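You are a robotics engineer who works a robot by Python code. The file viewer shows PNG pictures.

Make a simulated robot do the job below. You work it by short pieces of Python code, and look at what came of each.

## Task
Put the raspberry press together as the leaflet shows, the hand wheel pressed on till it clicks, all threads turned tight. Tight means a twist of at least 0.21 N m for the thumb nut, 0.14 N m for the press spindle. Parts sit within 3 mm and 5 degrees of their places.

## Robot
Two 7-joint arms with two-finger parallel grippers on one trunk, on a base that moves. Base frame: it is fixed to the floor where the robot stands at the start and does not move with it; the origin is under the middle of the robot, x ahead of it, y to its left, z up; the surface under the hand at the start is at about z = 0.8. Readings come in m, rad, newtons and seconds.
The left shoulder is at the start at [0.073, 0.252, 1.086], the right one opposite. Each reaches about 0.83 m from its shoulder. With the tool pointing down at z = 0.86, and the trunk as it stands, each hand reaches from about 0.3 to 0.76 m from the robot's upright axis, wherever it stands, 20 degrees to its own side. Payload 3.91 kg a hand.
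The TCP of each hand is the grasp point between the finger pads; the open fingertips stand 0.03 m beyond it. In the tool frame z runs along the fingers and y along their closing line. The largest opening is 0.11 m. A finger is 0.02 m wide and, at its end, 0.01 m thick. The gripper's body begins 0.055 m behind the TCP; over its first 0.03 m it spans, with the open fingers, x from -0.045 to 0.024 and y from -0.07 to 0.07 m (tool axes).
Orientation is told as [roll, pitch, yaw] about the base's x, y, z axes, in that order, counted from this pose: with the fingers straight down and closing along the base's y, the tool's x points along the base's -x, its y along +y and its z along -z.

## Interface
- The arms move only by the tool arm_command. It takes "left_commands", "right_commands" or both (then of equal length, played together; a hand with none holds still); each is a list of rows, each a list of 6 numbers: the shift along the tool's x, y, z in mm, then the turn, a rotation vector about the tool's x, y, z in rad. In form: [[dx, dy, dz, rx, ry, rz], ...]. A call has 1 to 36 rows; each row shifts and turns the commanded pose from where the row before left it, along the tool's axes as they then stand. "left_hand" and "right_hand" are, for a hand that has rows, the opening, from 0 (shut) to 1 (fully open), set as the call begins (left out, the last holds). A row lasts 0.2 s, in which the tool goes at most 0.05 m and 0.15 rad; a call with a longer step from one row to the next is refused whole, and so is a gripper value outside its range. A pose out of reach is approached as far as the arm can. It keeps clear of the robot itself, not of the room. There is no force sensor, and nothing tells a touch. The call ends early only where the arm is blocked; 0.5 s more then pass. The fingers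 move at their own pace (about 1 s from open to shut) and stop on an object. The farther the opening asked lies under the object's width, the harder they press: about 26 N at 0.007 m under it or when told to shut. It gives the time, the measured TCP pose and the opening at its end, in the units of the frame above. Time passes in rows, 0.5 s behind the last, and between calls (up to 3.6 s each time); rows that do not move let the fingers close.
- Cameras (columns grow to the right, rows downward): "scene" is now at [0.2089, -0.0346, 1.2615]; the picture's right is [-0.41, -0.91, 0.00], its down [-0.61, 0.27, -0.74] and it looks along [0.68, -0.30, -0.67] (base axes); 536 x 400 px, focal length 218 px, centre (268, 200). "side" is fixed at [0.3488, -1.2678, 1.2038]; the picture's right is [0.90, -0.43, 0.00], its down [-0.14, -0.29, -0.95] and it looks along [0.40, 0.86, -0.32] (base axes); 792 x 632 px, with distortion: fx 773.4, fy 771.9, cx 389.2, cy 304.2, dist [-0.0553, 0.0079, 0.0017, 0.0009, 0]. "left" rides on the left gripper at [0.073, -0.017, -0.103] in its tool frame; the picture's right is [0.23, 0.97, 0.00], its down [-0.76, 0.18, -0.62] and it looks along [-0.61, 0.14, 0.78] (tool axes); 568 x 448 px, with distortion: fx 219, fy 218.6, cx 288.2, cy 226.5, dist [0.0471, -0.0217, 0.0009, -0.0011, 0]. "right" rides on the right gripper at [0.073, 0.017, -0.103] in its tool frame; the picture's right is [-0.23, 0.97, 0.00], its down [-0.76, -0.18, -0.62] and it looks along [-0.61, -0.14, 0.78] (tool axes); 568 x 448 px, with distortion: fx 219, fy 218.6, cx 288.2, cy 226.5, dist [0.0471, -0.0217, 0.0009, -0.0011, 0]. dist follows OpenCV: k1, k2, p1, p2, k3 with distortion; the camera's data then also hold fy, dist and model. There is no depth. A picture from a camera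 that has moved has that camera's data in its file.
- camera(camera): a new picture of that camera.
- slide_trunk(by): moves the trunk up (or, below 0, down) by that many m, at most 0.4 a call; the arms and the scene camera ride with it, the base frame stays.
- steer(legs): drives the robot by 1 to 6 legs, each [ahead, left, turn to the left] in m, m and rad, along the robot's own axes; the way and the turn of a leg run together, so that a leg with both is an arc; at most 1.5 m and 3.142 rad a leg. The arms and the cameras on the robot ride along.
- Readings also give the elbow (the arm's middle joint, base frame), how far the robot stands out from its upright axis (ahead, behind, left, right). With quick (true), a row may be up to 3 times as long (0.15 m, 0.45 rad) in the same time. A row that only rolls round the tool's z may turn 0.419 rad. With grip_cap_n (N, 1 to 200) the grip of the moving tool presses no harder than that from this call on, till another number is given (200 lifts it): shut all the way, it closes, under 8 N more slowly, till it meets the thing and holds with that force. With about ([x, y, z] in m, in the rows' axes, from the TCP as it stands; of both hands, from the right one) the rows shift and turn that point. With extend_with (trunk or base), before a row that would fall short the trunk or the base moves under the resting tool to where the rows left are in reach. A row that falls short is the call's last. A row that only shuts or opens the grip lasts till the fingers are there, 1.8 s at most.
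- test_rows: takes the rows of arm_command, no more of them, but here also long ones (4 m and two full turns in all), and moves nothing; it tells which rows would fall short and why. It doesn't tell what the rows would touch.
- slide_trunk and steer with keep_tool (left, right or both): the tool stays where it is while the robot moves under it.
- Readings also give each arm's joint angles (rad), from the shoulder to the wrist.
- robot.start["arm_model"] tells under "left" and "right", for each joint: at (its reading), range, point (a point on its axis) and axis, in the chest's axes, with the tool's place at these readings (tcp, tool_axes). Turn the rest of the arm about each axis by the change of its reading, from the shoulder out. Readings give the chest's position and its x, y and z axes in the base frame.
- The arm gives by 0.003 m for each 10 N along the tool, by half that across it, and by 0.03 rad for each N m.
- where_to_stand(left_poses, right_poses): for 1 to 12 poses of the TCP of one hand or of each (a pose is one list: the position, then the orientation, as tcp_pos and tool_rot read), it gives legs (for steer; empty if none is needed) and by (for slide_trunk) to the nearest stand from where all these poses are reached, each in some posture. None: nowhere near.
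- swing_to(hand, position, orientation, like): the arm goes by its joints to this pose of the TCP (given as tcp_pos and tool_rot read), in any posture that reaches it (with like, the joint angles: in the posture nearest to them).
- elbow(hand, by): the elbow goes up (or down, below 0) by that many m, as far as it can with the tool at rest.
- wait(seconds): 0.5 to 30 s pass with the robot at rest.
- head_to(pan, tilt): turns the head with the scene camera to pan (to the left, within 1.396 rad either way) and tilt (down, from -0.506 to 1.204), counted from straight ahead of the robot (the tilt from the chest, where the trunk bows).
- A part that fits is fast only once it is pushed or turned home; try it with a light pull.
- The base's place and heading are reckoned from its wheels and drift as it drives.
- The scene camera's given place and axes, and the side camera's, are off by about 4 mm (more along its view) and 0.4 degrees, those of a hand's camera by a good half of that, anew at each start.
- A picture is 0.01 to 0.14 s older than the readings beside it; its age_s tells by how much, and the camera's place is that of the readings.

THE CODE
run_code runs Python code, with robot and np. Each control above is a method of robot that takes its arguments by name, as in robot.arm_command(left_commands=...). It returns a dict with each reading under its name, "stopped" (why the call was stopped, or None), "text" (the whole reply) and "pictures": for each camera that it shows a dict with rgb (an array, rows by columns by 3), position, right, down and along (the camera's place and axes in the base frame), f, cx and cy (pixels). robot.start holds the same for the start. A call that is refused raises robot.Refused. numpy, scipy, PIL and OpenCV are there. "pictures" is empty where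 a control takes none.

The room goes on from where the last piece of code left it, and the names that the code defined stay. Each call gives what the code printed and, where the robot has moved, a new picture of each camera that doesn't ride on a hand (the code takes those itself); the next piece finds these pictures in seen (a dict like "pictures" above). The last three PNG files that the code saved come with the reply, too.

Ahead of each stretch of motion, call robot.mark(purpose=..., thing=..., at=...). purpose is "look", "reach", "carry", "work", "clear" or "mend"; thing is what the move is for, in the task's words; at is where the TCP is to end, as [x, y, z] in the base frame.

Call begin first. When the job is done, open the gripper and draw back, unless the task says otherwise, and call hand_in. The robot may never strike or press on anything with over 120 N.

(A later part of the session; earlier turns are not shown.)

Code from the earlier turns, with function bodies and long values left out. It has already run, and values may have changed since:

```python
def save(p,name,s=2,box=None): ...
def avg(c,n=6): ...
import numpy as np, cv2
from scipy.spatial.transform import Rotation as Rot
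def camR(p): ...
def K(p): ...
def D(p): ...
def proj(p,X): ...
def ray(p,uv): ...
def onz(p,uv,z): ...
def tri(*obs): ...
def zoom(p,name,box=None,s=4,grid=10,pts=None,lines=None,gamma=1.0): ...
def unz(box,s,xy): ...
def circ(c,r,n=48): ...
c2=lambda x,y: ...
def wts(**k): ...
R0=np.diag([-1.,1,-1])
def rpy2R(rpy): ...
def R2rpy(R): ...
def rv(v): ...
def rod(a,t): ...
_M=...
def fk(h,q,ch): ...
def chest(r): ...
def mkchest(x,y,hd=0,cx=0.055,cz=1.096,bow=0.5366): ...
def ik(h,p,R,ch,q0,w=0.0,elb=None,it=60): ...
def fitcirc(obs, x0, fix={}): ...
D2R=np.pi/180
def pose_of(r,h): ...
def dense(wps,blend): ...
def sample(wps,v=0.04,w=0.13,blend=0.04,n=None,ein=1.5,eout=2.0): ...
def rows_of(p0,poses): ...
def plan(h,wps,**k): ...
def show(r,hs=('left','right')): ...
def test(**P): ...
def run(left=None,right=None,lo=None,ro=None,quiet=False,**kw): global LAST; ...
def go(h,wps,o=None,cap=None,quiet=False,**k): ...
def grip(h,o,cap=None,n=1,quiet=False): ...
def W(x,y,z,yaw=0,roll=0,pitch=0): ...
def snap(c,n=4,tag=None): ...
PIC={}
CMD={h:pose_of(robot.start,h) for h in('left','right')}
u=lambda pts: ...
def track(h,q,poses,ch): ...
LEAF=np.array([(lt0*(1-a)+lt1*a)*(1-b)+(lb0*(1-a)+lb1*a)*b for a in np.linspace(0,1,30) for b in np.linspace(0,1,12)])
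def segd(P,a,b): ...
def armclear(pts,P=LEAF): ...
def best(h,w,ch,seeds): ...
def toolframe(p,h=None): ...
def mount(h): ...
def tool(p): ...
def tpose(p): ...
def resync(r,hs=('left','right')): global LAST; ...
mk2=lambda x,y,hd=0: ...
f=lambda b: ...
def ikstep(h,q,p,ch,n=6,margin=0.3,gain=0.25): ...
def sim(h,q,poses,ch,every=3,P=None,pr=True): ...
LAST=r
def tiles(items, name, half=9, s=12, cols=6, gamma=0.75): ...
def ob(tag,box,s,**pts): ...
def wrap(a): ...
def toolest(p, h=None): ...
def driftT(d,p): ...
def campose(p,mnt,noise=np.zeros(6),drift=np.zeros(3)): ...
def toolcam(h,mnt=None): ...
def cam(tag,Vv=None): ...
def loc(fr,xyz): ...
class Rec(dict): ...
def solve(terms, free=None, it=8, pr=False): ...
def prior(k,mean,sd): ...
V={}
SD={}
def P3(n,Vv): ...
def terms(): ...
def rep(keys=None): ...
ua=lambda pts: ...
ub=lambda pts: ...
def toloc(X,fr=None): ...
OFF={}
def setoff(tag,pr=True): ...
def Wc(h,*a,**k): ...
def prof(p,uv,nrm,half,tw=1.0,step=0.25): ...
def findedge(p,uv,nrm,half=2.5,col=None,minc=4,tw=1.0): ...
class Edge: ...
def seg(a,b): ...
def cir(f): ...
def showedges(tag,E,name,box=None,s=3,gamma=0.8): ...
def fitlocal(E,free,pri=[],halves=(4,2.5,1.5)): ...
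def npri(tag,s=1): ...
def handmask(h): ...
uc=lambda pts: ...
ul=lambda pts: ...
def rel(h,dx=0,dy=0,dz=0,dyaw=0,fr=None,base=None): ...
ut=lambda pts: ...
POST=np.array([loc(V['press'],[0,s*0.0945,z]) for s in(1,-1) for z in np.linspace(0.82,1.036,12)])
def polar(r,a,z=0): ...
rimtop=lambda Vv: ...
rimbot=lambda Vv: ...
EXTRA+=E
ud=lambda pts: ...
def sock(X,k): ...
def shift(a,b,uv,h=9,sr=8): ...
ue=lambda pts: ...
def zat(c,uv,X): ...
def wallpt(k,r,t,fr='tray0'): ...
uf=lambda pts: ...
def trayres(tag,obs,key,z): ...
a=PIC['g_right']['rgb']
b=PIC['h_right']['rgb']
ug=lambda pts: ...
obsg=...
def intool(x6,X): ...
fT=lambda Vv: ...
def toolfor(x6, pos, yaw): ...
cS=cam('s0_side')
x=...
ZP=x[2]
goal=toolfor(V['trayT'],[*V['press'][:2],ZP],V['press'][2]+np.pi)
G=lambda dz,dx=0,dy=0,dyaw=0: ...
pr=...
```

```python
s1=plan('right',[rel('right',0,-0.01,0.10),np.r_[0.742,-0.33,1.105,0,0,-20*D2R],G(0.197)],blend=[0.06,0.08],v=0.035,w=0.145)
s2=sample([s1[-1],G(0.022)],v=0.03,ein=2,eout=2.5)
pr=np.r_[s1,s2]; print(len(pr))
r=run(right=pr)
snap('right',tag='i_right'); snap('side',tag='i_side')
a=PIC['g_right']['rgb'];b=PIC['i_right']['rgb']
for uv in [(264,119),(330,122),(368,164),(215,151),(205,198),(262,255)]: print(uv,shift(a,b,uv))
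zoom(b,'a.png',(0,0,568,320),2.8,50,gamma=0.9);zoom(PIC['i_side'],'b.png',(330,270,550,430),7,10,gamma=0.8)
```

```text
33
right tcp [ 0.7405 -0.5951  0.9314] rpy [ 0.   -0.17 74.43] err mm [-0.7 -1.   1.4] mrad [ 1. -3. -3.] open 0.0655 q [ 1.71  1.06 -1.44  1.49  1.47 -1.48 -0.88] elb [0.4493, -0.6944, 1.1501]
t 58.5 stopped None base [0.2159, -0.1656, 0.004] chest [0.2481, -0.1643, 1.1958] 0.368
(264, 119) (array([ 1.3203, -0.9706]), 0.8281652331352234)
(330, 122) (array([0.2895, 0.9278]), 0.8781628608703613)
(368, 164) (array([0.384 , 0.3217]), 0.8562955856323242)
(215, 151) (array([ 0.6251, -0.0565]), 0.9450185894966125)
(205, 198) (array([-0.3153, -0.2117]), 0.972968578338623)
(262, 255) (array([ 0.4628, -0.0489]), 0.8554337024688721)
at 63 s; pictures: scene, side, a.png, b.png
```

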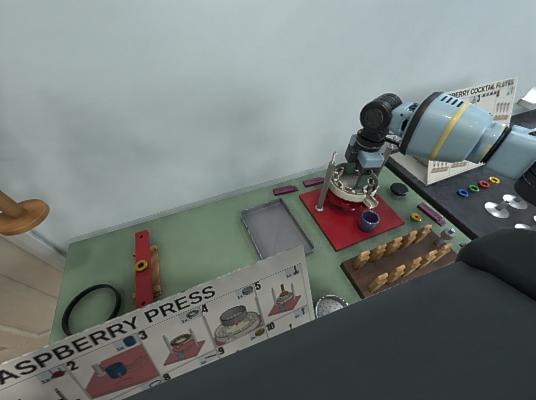

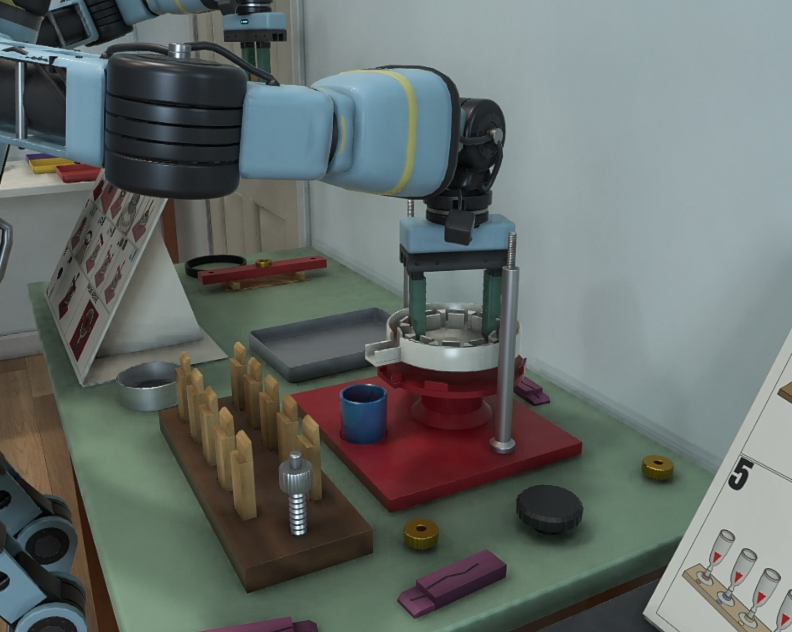

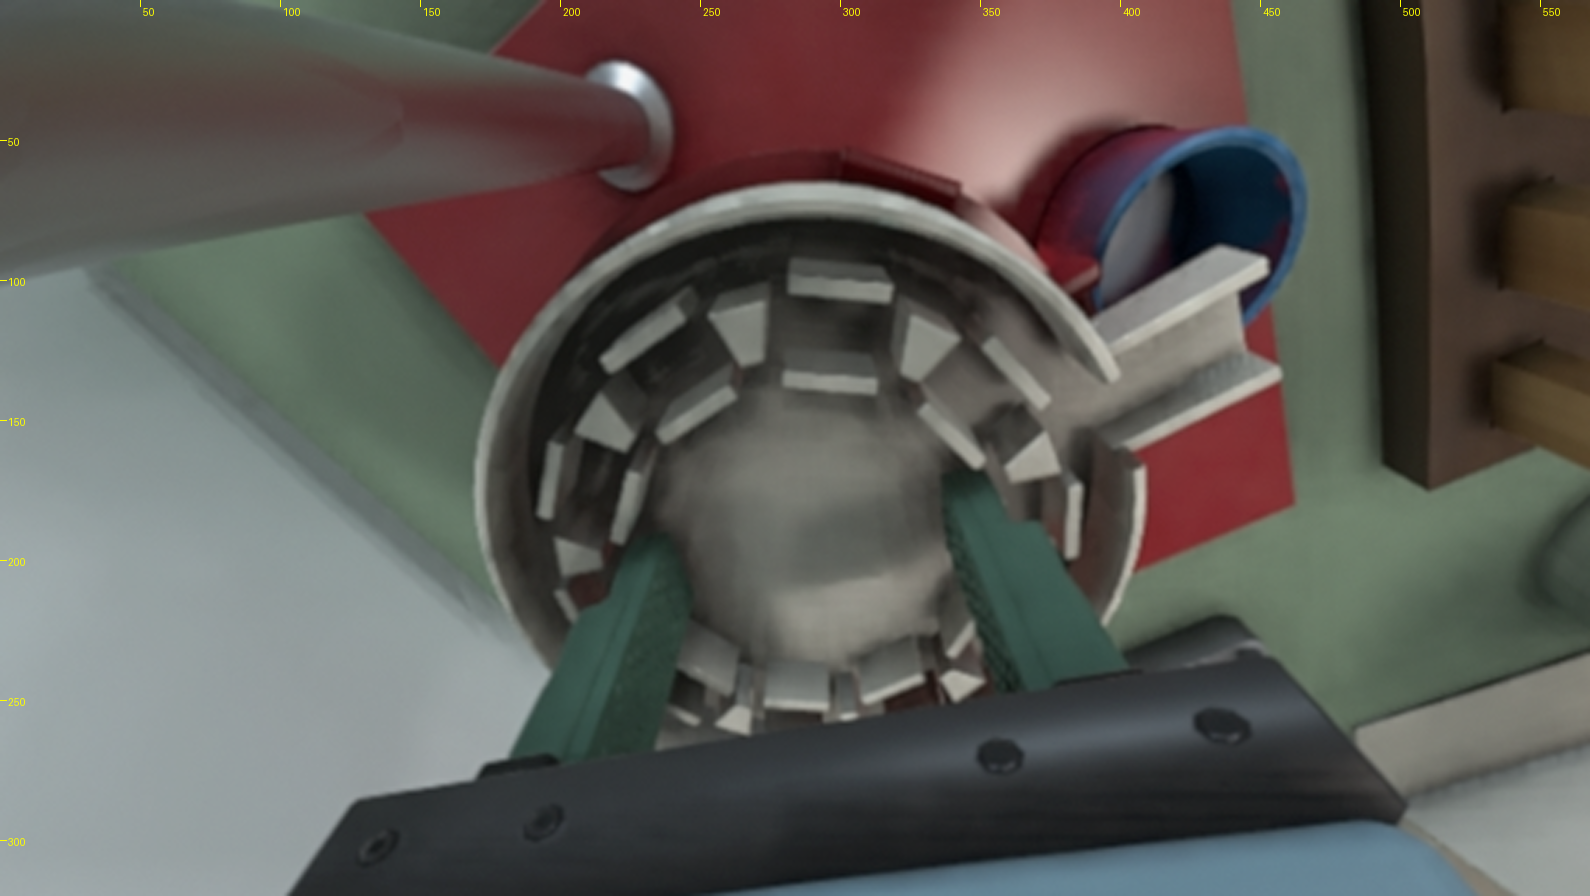

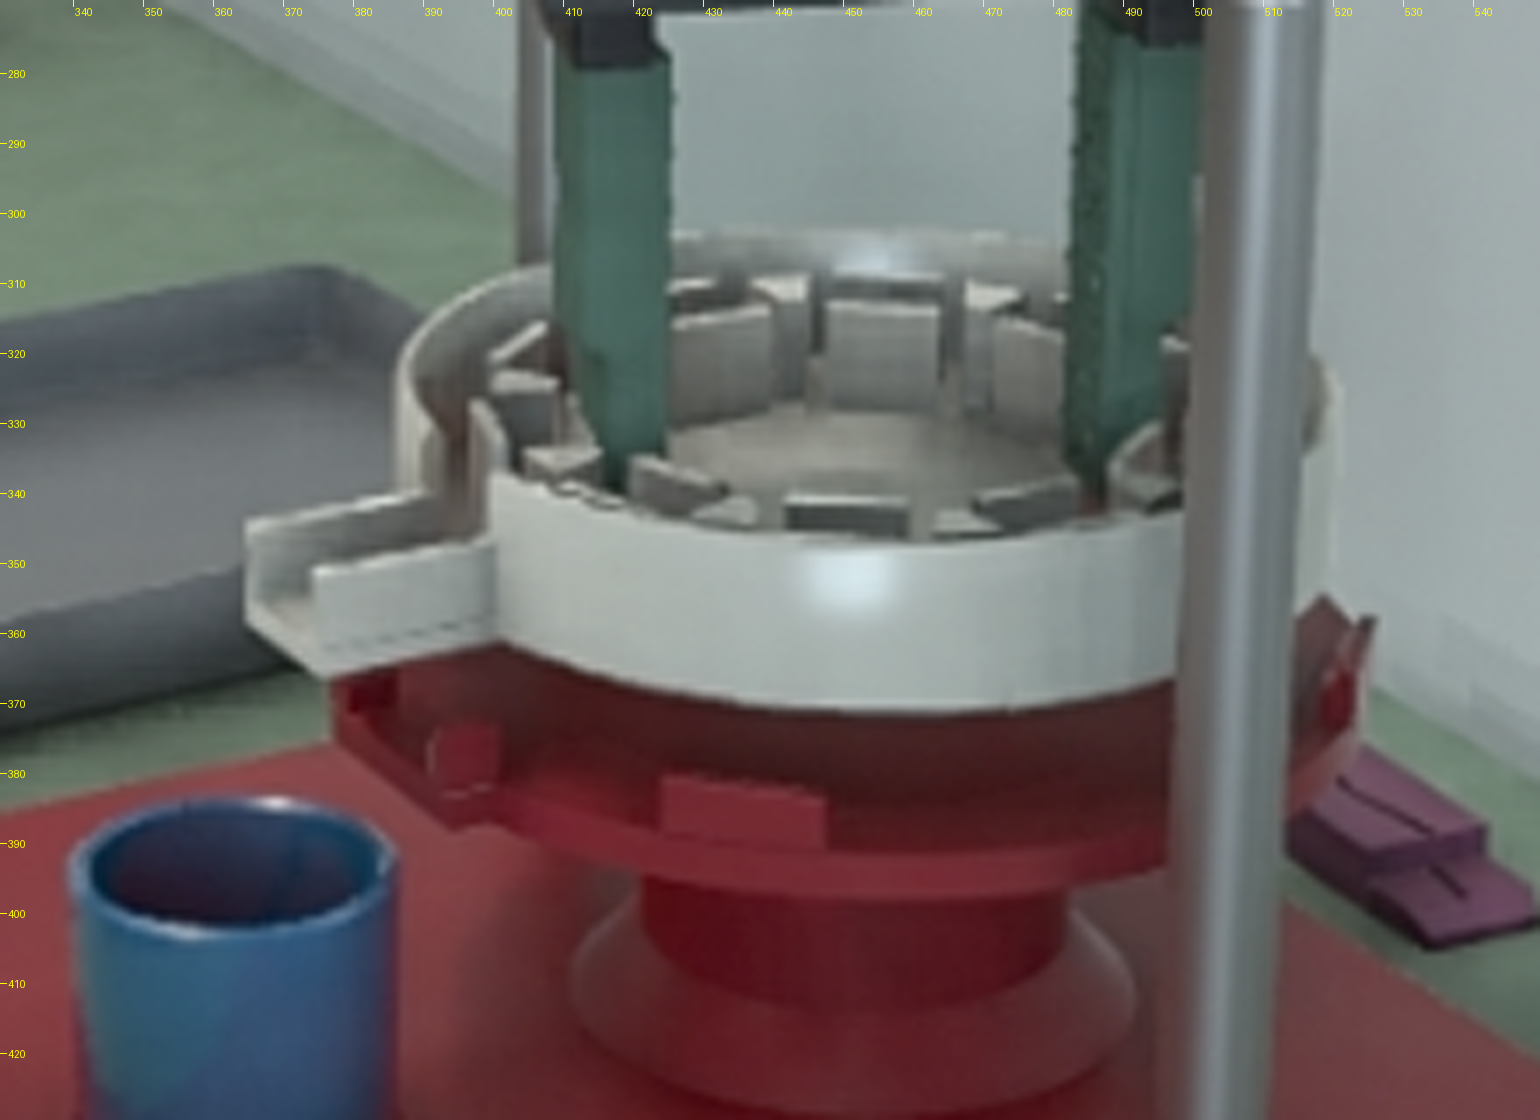

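```python
tg='i_right'; npri(tg)
ob(tg,(0,0),2.8,baseFL=(1295,504),rackBL=(1429,490),rackBLb=(1383,464))
V['plat']=np.array([ZP,0.078])
plat=cir(lambda Vv:(np.r_[Vv['press'][:2],Vv['plat'][0]],Vv['plat'][1]))
us=lambda pts:unz((330,270),7,pts)
def held(Vv,tag,key,X):
    t,R=cam(tag,Vv)['tool']; return t+intool(Vv[key],X)@R.T
sideobs={('o',2):(846,499),('i',7):(882,308),('o',7):(888,279)}
# which socket is which in the side picture
for k in range(10): print(k,[np.round((proj(cam('i_side'),held(V,tg,'trayT',polar(V['tdim'][j],18+36*k,V['tdim'][2])))-np.array([330,270])+.5)*7-.5) for j in (0,1)])
E=[Edge(tg,seg('baseFL','baseFR'),np.r_[np.linspace(.02,.18,6),np.linspace(.68,.85,8)]),Edge(tg,seg('baseFL','baseBL'),np.linspace(.03,.2,6)),Edge(tg,seg('baseBR','baseBL'),np.linspace(.3,.55,8)),Edge(tg,seg('baseBR','baseFR'),np.linspace(.12,.25,5)),
   Edge('s0_side',plat,np.radians(np.r_[np.linspace(60,110,8),np.linspace(5,30,4)]))]
fitlocal(E,['n_'+tg,'plat'],[npri(tg)],halves=(3,2))
showedges(tg,E,'a.png',(100,0,568,260),3.3)
```

```text
0 [array([681., 469.]), array([609., 498.])]
1 [array([848., 497.]), array([840., 537.])]
2 [array([1024.,  484.]), array([1085.,  519.])]
3 [array([1134.,  436.]), array([1234.,  452.])]
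4 [array([1137.,  375.]), array([1234.,  368.])]
5 [array([1040.,  324.]), array([1100.,  299.])]
6 [array([884., 300.]), array([890., 268.])]
7 [array([722., 311.]), array([673., 282.])]
8 [array([611., 353.]), array([520., 339.])]
9 [array([592., 413.]), array([491., 420.])]
n [6, 6, 5, 1, 11] rms [0.06, 0.04, 1.65, 0.3, 0.38]
at 63 s; pictures: a.png
```

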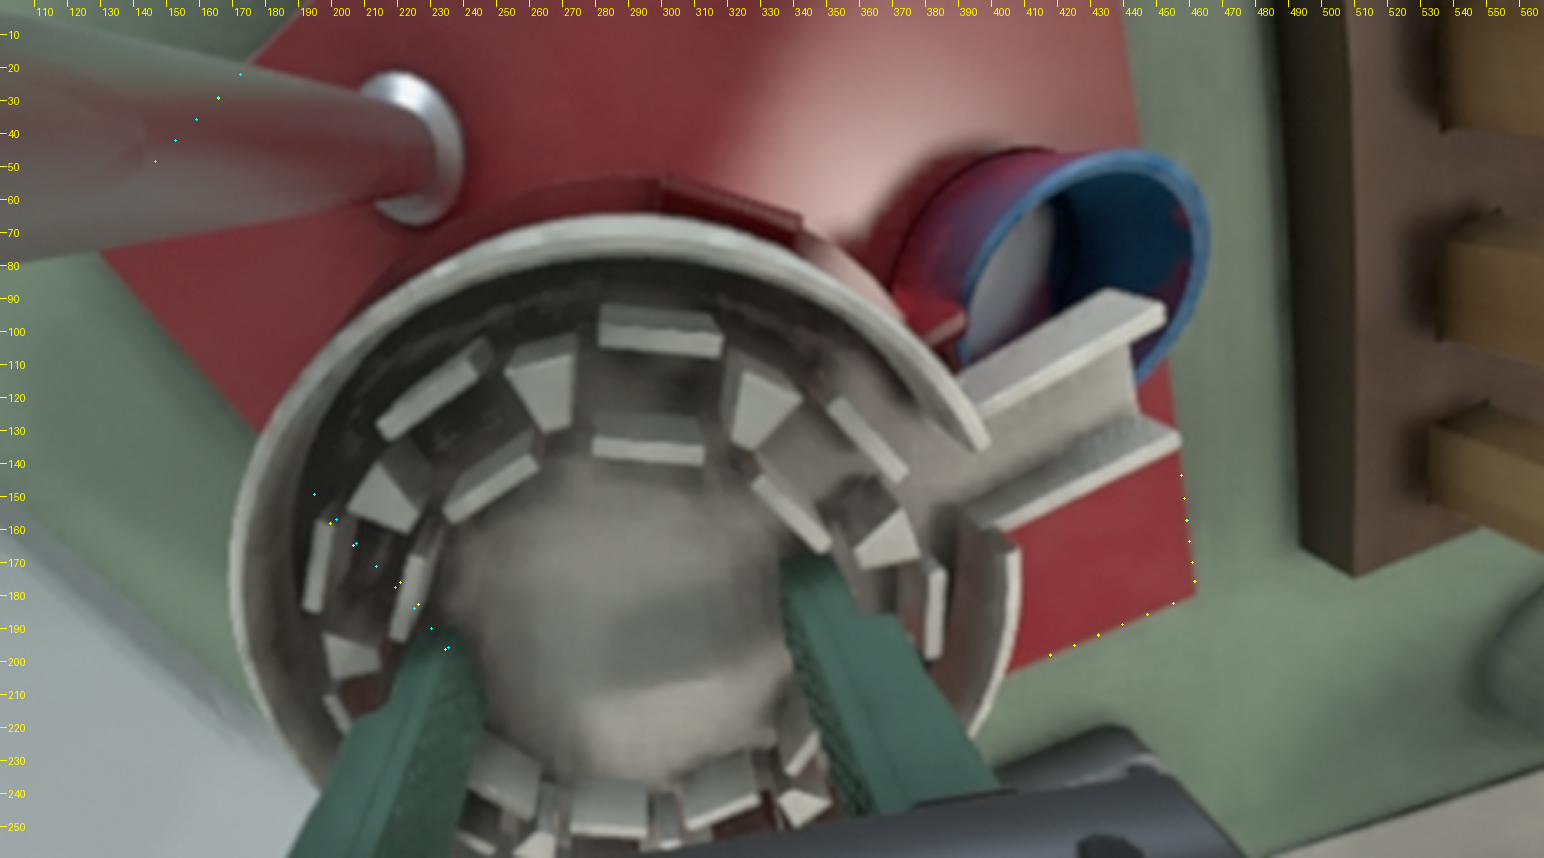

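```python
def boxes(*B): return lambda uv:np.any([(uv[:,0]>=b[0])&(uv[:,1]>=b[1])&(uv[:,0]<=b[2])&(uv[:,1]<=b[3]) for b in B],0)
T01=np.linspace(.01,.99,70)
E=[Edge(tg,seg('baseFL','baseFR'),T01,mask=boxes((430,4,470,42),(430,140,470,178))),Edge(tg,seg('baseFL','baseBL'),T01,mask=boxes((410,170,460,210))),Edge(tg,seg('baseBR','baseBL'),T01,mask=boxes((130,80,175,127))),Edge(tg,seg('baseBR','baseFR'),T01,mask=boxes((170,4,200,16))),
   Edge('s0_side',plat,np.radians(np.arange(0,360,4)),mask=boxes((418,330,452,342),(480,330,497,345),(452,388,494,393))),
   Edge(tg,plat,np.radians(np.arange(0,360,3)),mask=boxes((240,45,296,70),(346,66,370,92)))]
hc=lambda z,r:(lambda Vv,t:held(Vv,tg,'trayT',np.c_[Vv['tdim'][3]*np.cos(t),Vv['tdim'][3]*np.sin(t),0*t+z(Vv)]))
E+=[Edge('i_side',hc(lambda Vv:0,0),np.radians(np.arange(0,360,4)),mask=boxes((404,360,494,374)))]
so={('i',1):(846,499),('i',6):(882,308),('o',6):(888,279),('i',2):(1024,487),('i',0):(679,472)}
fS=lambda Vv,tg=tg,so=so,us=us:np.concatenate([(proj(cam('i_side',Vv),held(Vv,tg,'trayT',polar(Vv['tdim'][0 if s=='i' else 1],18+36*k,Vv['tdim'][2])))-unz((330,270),7,uv))/0.5 for (s,k),uv in so.items()])
E[-1].fn=lambda Vv,t:held(Vv,'i_right','trayT',np.c_[Vv['tdim'][3]*np.cos(t),Vv['tdim'][3]*np.sin(t),0*t])
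EXTRA+=[fT,fS]
for hf in (3,2):
    for e in E: e.find(hf)
    solve(terms()+E,pr=True,it=3)
EXTRA+=E; print([(len(e.t),e.res().std().round(2)) for e in E],fS(V).round(1))
rep(['m_right','m_side','press','pdim','plat','zt','tdim','trayT','d_1','n_i_right']); setoff(tg)
o=held(V,tg,'trayT',np.zeros(3)); sp=held(V,tg,'trayT',np.array([0.09,0,0]))
print('tray local',toloc(o),'spout',toloc(sp),'z above',o[2]-V['plat'][0])
showedges(tg,E,'a.png',(100,0,568,260),3.3); showedges('i_side',E,'b.png',(330,270,550,430),5)
```

```text
cost 159.1 n 601 unknown 175
cost 135.2 n 594 unknown 175
numpy/_core/_methods.py:222: RuntimeWarning: Degrees of freedom <= 0 for slice
  ret = _var(a, axis=axis, dtype=dtype, out=out, ddof=ddof,
numpy/_core/_methods.py:180: RuntimeWarning: invalid value encountered in divide
  arrmean = um.true_divide(arrmean, div, out=arrmean,
numpy/_core/_methods.py:214: RuntimeWarning: invalid value encountered in scalar divide
  ret = ret.dtype.type(ret / rcount)
[(21, np.float64(0.19)), (17, np.float64(0.04)), (12, np.float64(0.12)), (3, np.float64(0.02)), (15, np.float64(0.21)), (0, np.float64(nan)), (20, np.float64(0.16))] [ 0.3  0.4  0.1 -0.4  0.  -1.1 -0.2  0.4  0.1 -0. ]
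m_right [ 0.0013  0.0007 -0.0009 -0.0007 -0.0012 -0.0052] +- [0.4 0.3 0.5 1.5 1.1 1.2]
m_side [ 0.0011  0.003   0.002  -0.0018 -0.0004  0.0015] +- [1.3 1.1 1.5 1.2 1.4 1.2]
press [ 0.743  -0.5953  0.0484] +- [0.8 0.7 1.8]
pdim [-0.1441  0.0802  0.1241  0.8132 -0.1082  0.0946  1.0362  1.0018] +- [0.5 0.5 0.3 0.6 0.6 0.4 0.7 0.7]
plat [0.8734 0.0757] +- [3.2 7.3]
zt [0.7989] +- [0.6]
tdim [0.0428 0.0584 0.0203 0.0723 0.0231] +- [0.1 0.2 0.5 0.5 0.9]
trayT [-0.0013 -0.0001  0.0369  0.0035  0.0017  1.8874] +- [0.4 0.3 0.6 4.6 5.4 2.4]
d_1 [ 0.0006 -0.003   0.0005] +- [0.7 0.8 1.4]
n_i_right [-0.0004 -0.0004 -0.0001 -0.      0.0004  0.0003] +- [0.5 0.5 0.4 1.  0.9 0.9]
off right [ 0.4 -4.1  0.2  1.7 -2.2 -1.6]
tray local [-0.001  -0.0016  0.8933] spout [-0.091  -0.0014  0.8932] z above 0.019977247179858493
at 63 s; pictures: a.png, b.png
```

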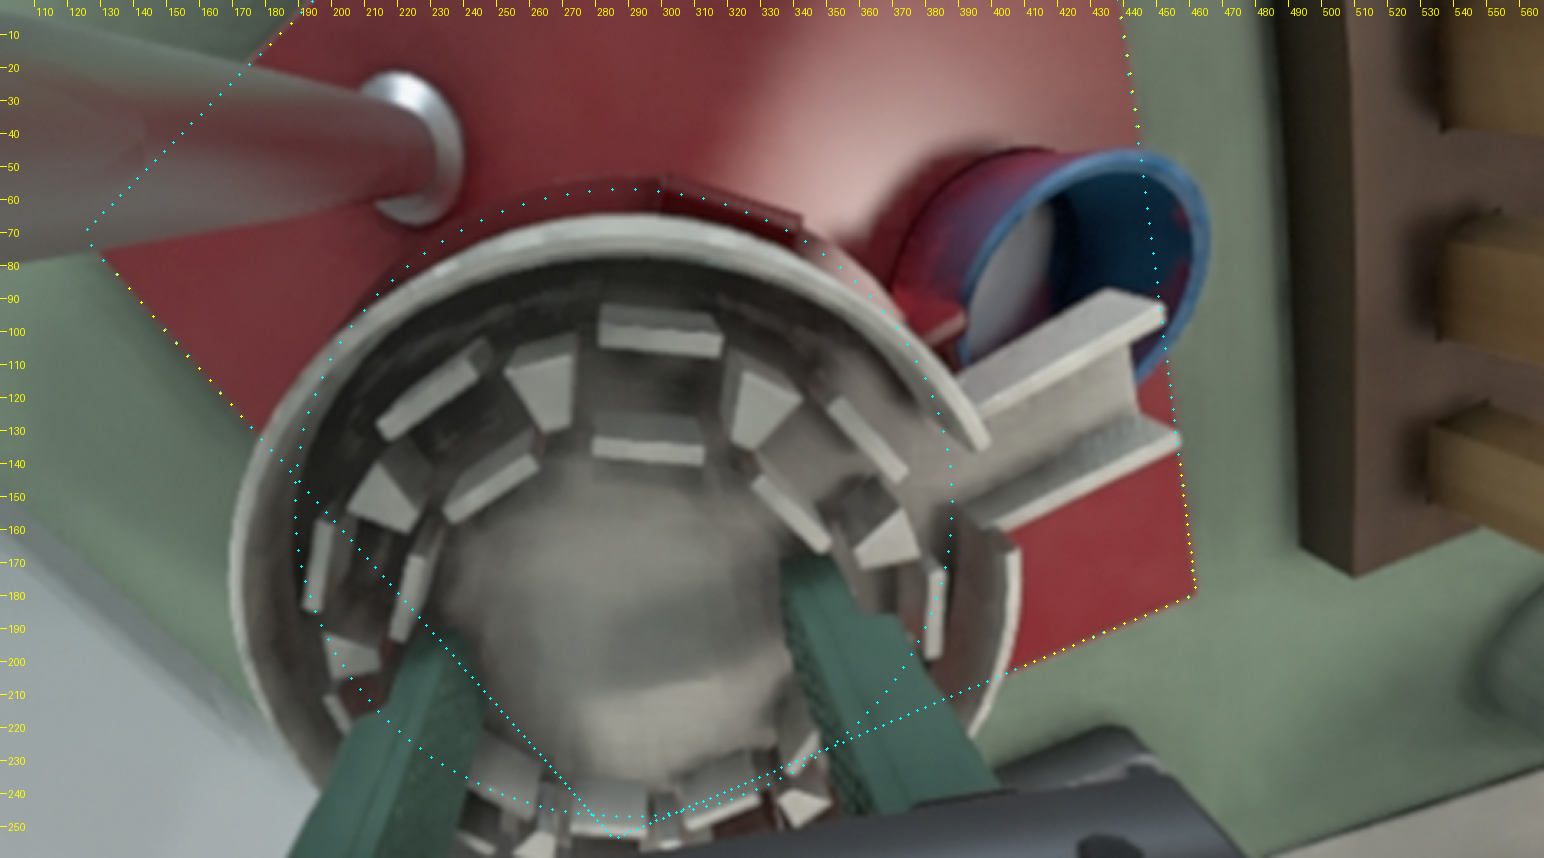

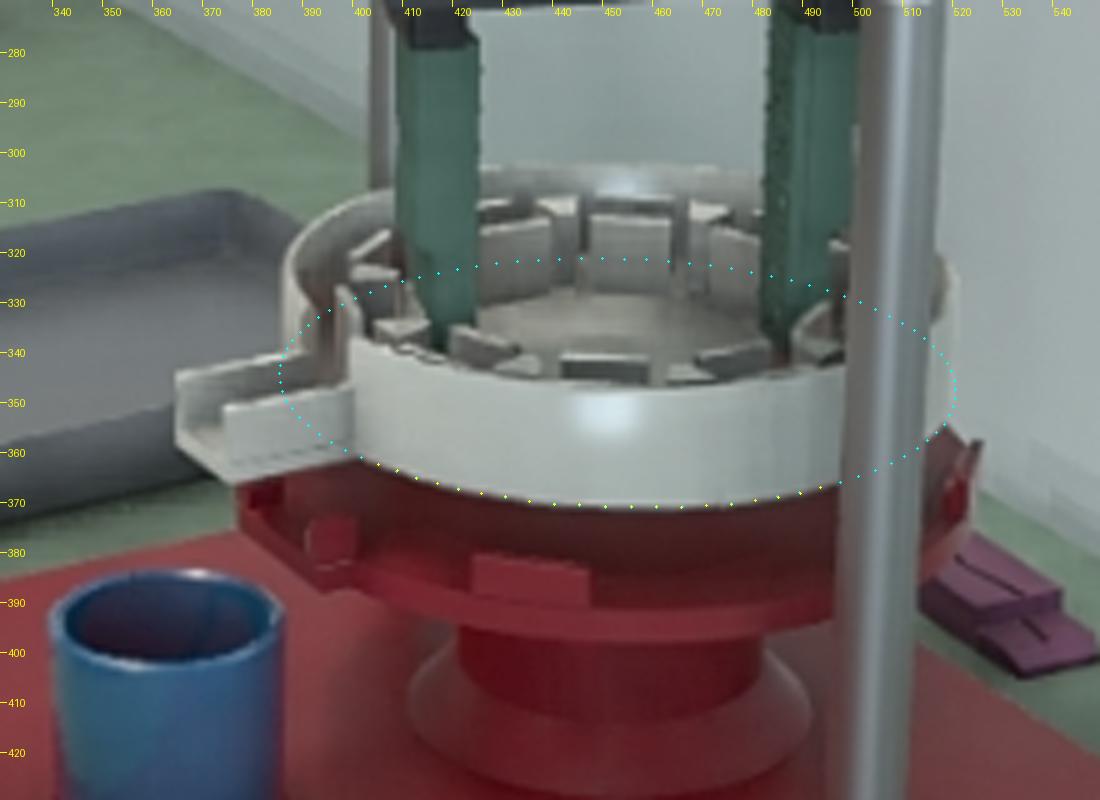

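```python
EXTRA=[e for e in EXTRA if not(isinstance(e,Edge) and e.fn is plat)]; V['plat']=np.array([0.8724,0.078])
th=V['press'][2]
r=go('right',[rel('right',0.001,0.0016,-0.007,fr=th),rel('right',0.001,0.0016,-0.0215,fr=th)],v=0.007,blend=0.003)
snap('right',tag='j_right'); snap('side',tag='j_side')
a=PIC['i_right']['rgb'];b=PIC['j_right']['rgb']
for uv in [(264,119),(330,122),(368,164),(215,151),(205,198),(262,255)]: print(uv,shift(a,b,uv))
zoom(b,'a.png',(100,0,500,280),3.5,50,gamma=0.9);zoom(PIC['j_side'],'b.png',(330,290,550,430),7,10,gamma=0.8)
```

```text
right tcp [ 0.7415 -0.5938  0.9113] rpy [-0.06 -0.17 74.43] err mm [-0.6 -1.3  2.8] mrad [ 0. -3. -3.] open 0.0655 q [ 1.67  1.05 -1.45  1.47  1.45 -1.45 -0.88] elb [0.4524, -0.6905, 1.1397]
t 65.7 stopped None base [0.2158, -0.1657, 0.004] chest [0.2476, -0.1644, 1.1959] 0.367
(264, 119) (array([-0.0066, -0.1888]), 0.996727466583252)
(330, 122) (array([-0.0995, -0.1059]), 0.9983355402946472)
(368, 164) (array([-0.2018, -0.1218]), 0.9974474310874939)
(215, 151) (array([-0.0061, -0.0241]), 0.9984702467918396)
(205, 198) (array([-0.041 , -0.0676]), 0.9982726573944092)
(262, 255) (array([-0.024, -0.003]), 0.999290943145752)
at 70 s; pictures: scene, side, a.png, b.png
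```

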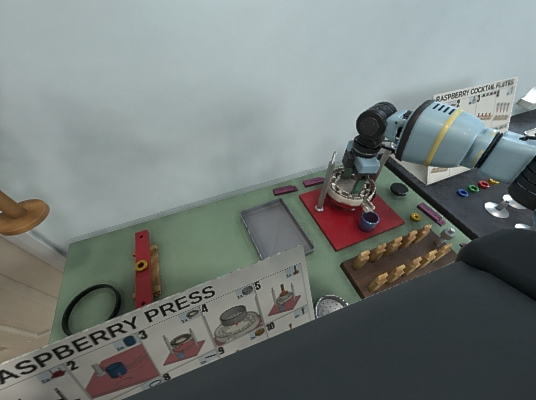

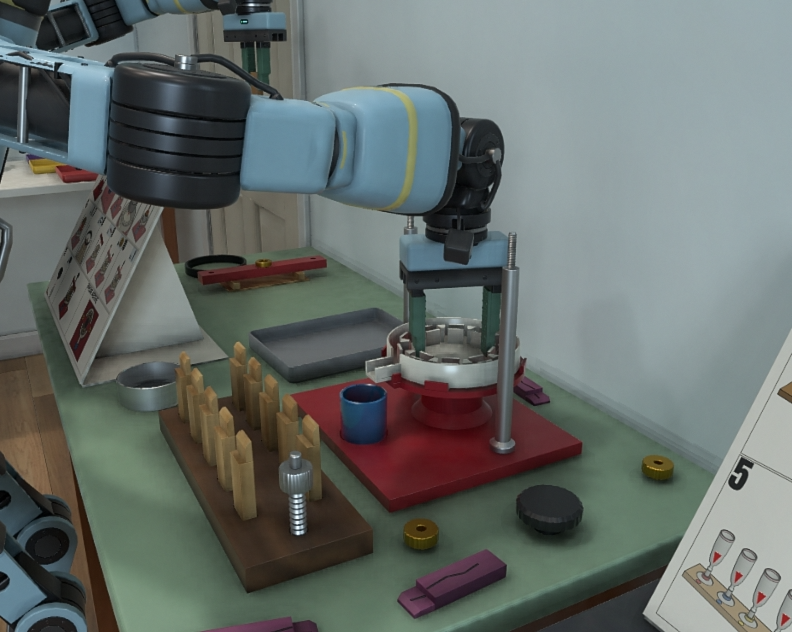

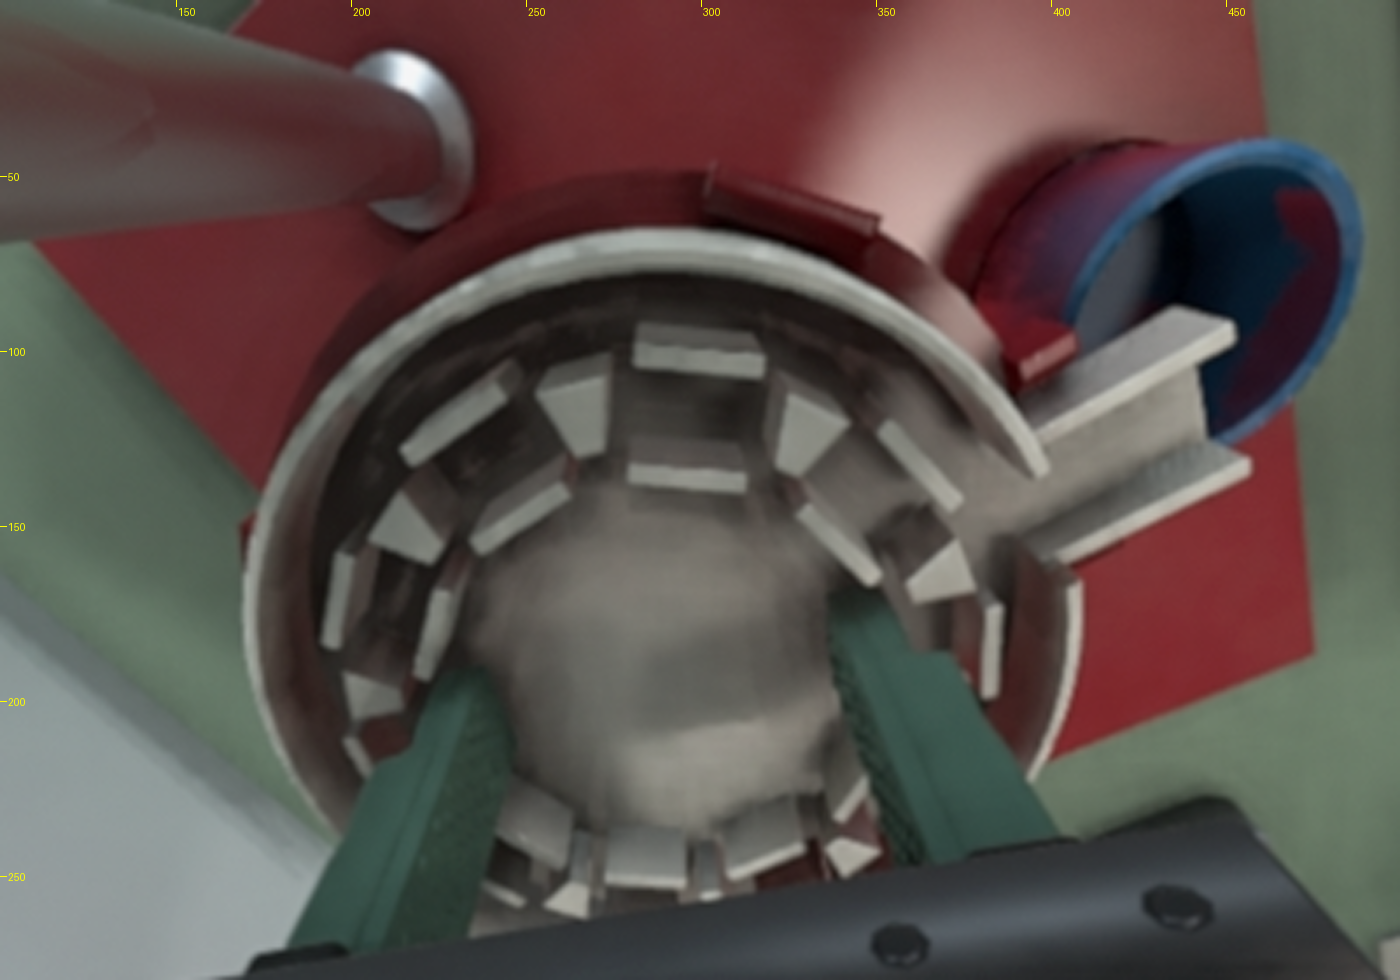

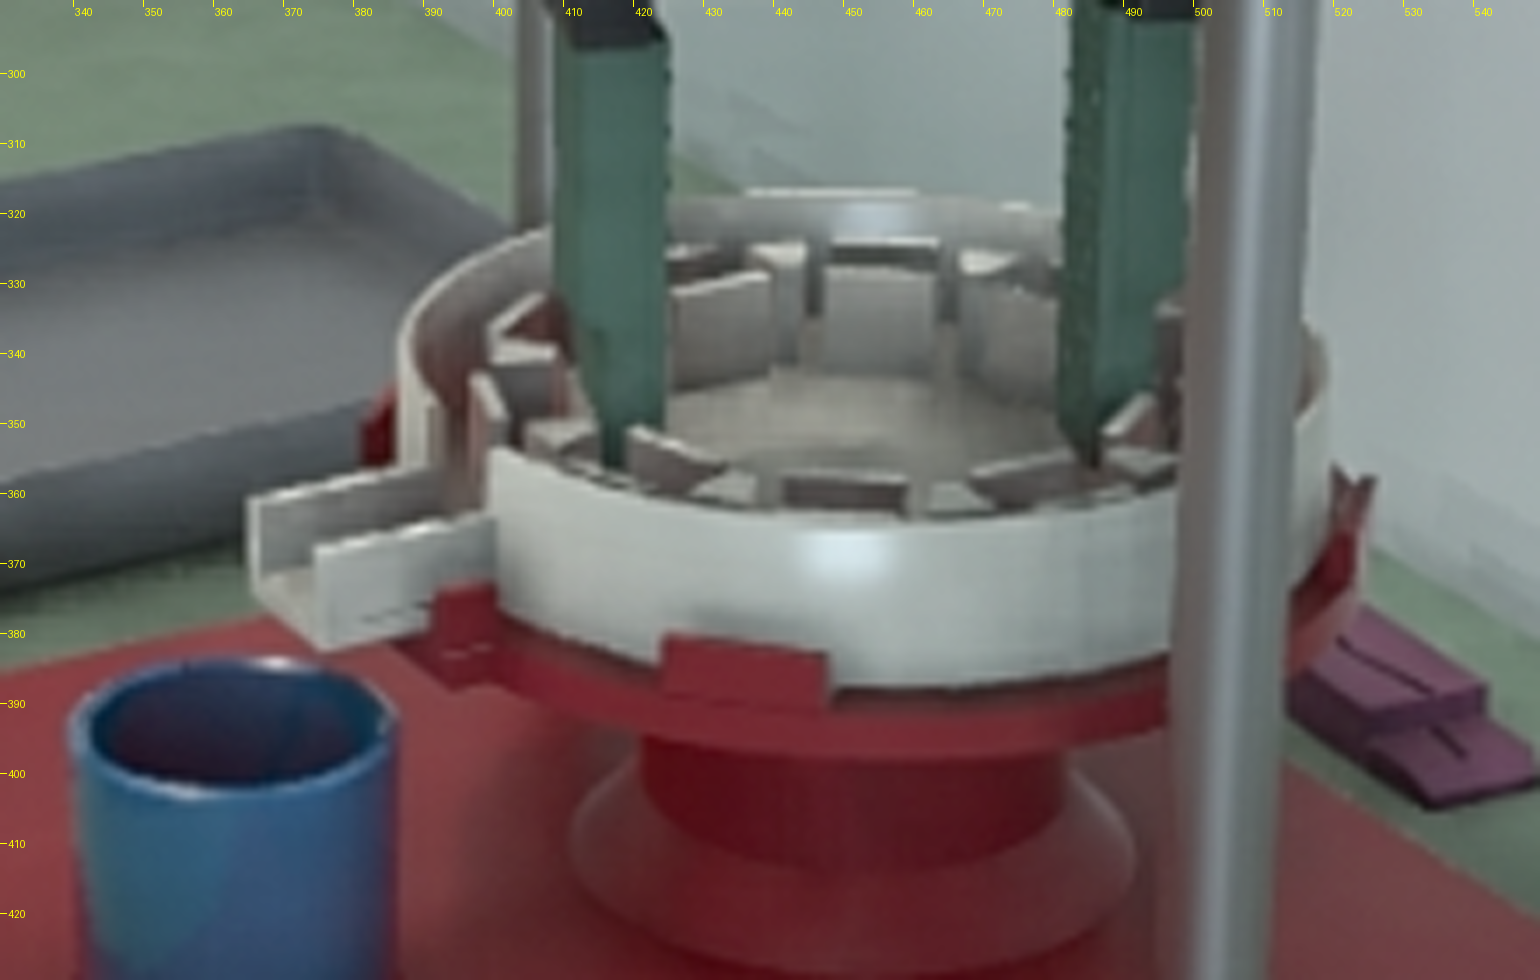

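```python
robot.mark(purpose='clear',thing='juice tray',at=[0.742,-0.594,1.0])
grip('right',0.05,quiet=True)
r=go('right',[rel('right',dz=0.085)],v=0.035)
snap('right',tag='k_right'); snap('side',tag='k_side'); snap('scene',tag='k_scene')
zoom(PIC['k_right'],'a.png',(170,20,430,240),6,10,gamma=1)
print('sieve',fitcirc([(cam('a_right'),unz((0,0),2.5,[(1035,480),(1060,420),(1120,368),(1185,347),(1235,365),(1248,405),(1220,462),(1160,510),(1095,523),(1050,510)])),(cam('s0_side'),unz((60,280),6,[(385,540),(480,500),(590,486),(690,500),(400,640),(500,653),(600,640),(690,612)]))],[.45,-.383,.827,.04]))
def boxd(pts,ch,a,b):
    S_=a+np.linspace(0,1,12)[:,None]*(b-a); l=(S_-ch[0])@ch[1]
    return np.linalg.norm(np.maximum(0,np.maximum(l-[0.125,0.15,0.1],[-0.13,-0.15,-0.28]-l)),axis=1).min()
def score(h,w,ch,q0,ezs=(1.08,1.14,1.2,1.26,1.32)):
    m=_M[h]; bst=(-1,)
    for ez in ezs:
        q,e,pts=ik(h,w[:3],rpy2R(w[3:]),ch,q0,elb=ez,it=25); q,e,pts=ik(h,w[:3],rpy2R(w[3:]),ch,q,it=8)
        if e>1e-3: continue
        mg=np.minimum(q-m['lo'],m['hi']-q); mg[3]=min(q[3]-0.55,m['hi'][3]-q[3]); mg[6]=1
        cb=min(boxd(pts,ch,pts[3],pts[5])-0.075,boxd(pts,ch,pts[5],w[:3]+[0,0,0.07])-0.09); cl=min(segd(LEAF,pts[1],pts[3]),segd(LEAF,pts[3],pts[5]-0.06*(pts[5]-pts[3])/0.31))-0.075
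        s=min(mg.min(),cb*5,cl*5)
        if s>bst[0]: bst=(round(float(s),2),round(float(mg.min()),2),round(float(cb),3),round(float(cl),3),round(float(pts[3][2]),2))
    return bst
qR=np.array([1.7,0.6,-1.4,1.7,1.4,-1.5,0]); qL=np.array([2.2,0.2,-1.6,1.3,-1.2,1.6,-1])
TR=dict(sieve=W(.45,-.383,.845,80),stFL=W(.476,-.5,.91,0),stFR=W(.484,-.695,.91,0),stFRup=W(.484,-.695,1.02,0),far=W(.793,-.595,.985,0),farup=W(.793,-.595,1.1,0))
for sx,sy,hd in [(0.225,-0.45,-15),(0.2,-0.45,-15),(0.2,-0.5,-10),(0.22,-0.55,0),(0.2,-0.55,-8),(0.22,-0.42,-25),(0.16,-0.42,0)]:
    ch=mk2(sx,sy,hd); print((sx,sy,hd),{n:score('right',w,ch,qR)[0:4] for n,w in TR.items()},'L',score('left',W(.743,-.595,1.0,30),ch,qL),score('left',W(.743,-.595,1.06,30),ch,qL))
```

```text
right tcp [ 0.7424 -0.5941  0.9948] rpy [-0.06 -0.17 74.54] err mm [ 0.3 -1.6  1.3] mrad [ 0. -3. -1.] open 0.0504 q [ 1.81  1.07 -1.4   1.51  1.51 -1.62 -0.87] elb [0.4506, -0.6964, 1.171]
t 72.4 stopped None base [0.2158, -0.1656, 0.004] chest [0.247, -0.1649, 1.1973] 0.364
sieve (array([ 0.4528, -0.3828,  0.8275,  0.0397]), np.float64(0.4841587345552295))
(0.225, -0.45, -15) {'sieve': (0.01, 0.16, 0.001, 0.064), 'stFL': (0.15, 0.33, 0.03, 0.182), 'stFR': (0.12, 0.12, 0.085, 0.371), 'stFRup': (0.07, 0.07, 0.047, 0.399), 'far': (0.4, 0.4, 0.142, 0.332), 'farup': (0.33, 0.33, 0.127, 0.368)} L (0.44, 0.47, 0.141, 0.087, 1.26) (0.43, 0.49, 0.146, 0.087, 1.26)
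(0.2, -0.45, -15) {'sieve': (0.12, 0.18, 0.024, 0.066), 'stFL': (0.26, 0.26, 0.052, 0.176), 'stFR': (0.21, 0.21, 0.107, 0.373), 'stFRup': (0.16, 0.16, 0.069, 0.398), 'far': (0.16, 0.16, 0.127, 0.321), 'farup': (0.06, 0.06, 0.117, 0.331)} L (0.44, 0.44, 0.136, 0.093, 1.26) (0.46, 0.47, 0.141, 0.093, 1.26)
(0.2, -0.5, -10) {'sieve': (0.1, 0.1, 0.026, 0.065), 'stFL': (0.22, 0.31, 0.045, 0.179), 'stFR': (0.15, 0.15, 0.084, 0.371), 'stFRup': (0.11, 0.11, 0.045, 0.392), 'far': (0.28, 0.28, 0.148, 0.327), 'farup': (0.19, 0.19, 0.104, 0.368)} L (0.46, 0.46, 0.14, 0.097, 1.26) (0.48, 0.49, 0.145, 0.097, 1.26)
(0.22, -0.55, 0) {'sieve': (0.08, 0.08, 0.031, 0.06), 'stFL': (0.15, 0.16, 0.03, 0.171), 'stFR': (-1,), 'stFRup': (-1,), 'far': (0.53, 0.53, 0.17, 0.349), 'farup': (0.51, 0.51, 0.145, 0.389)} L (0.38, 0.38, 0.127, 0.102, 1.26) (0.41, 0.41, 0.132, 0.101, 1.26)
(0.2, -0.55, -8) {'sieve': (-1,), 'stFL': (0.2, 0.34, 0.04, 0.181), 'stFR': (0.17, 0.17, 0.073, 0.363), 'stFRup': (0.13, 0.13, 0.033, 0.392), 'far': (0.21, 0.21, 0.138, 0.33), 'farup': (0.11, 0.11, 0.095, 0.37)} L (0.49, 0.57, 0.157, 0.098, 1.26) (0.49, 0.49, 0.161, 0.098, 1.26)
(0.22, -0.42, -25) {'sieve': (-0.03, 0.03, -0.005, 0.065), 'stFL': (0.2, 0.34, 0.039, 0.185), 'stFR': (0.29, 0.29, 0.123, 0.368), 'stFRup': (0.25, 0.25, 0.086, 0.395), 'far': (-0.15, -0.15, 0.106, 0.282), 'farup': (-1,)} L (0.4, 0.61, 0.169, 0.08, 1.26) (0.47, 0.47, 0.16, 0.099, 1.32)
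(0.16, -0.42, 0) {'sieve': (0.32, 0.51, 0.085, 0.063), 'stFL': (0.26, 0.26, 0.086, 0.183), 'stFR': (0.12, 0.12, 0.132, 0.371), 'stFRup': (0.07, 0.07, 0.102, 0.397), 'far': (0.46, 0.46, 0.195, 0.33), 'farup': (0.36, 0.36, 0.181, 0.366)} L (-1,) (-1,)
at 72 s; pictures: scene, side, a.png
```

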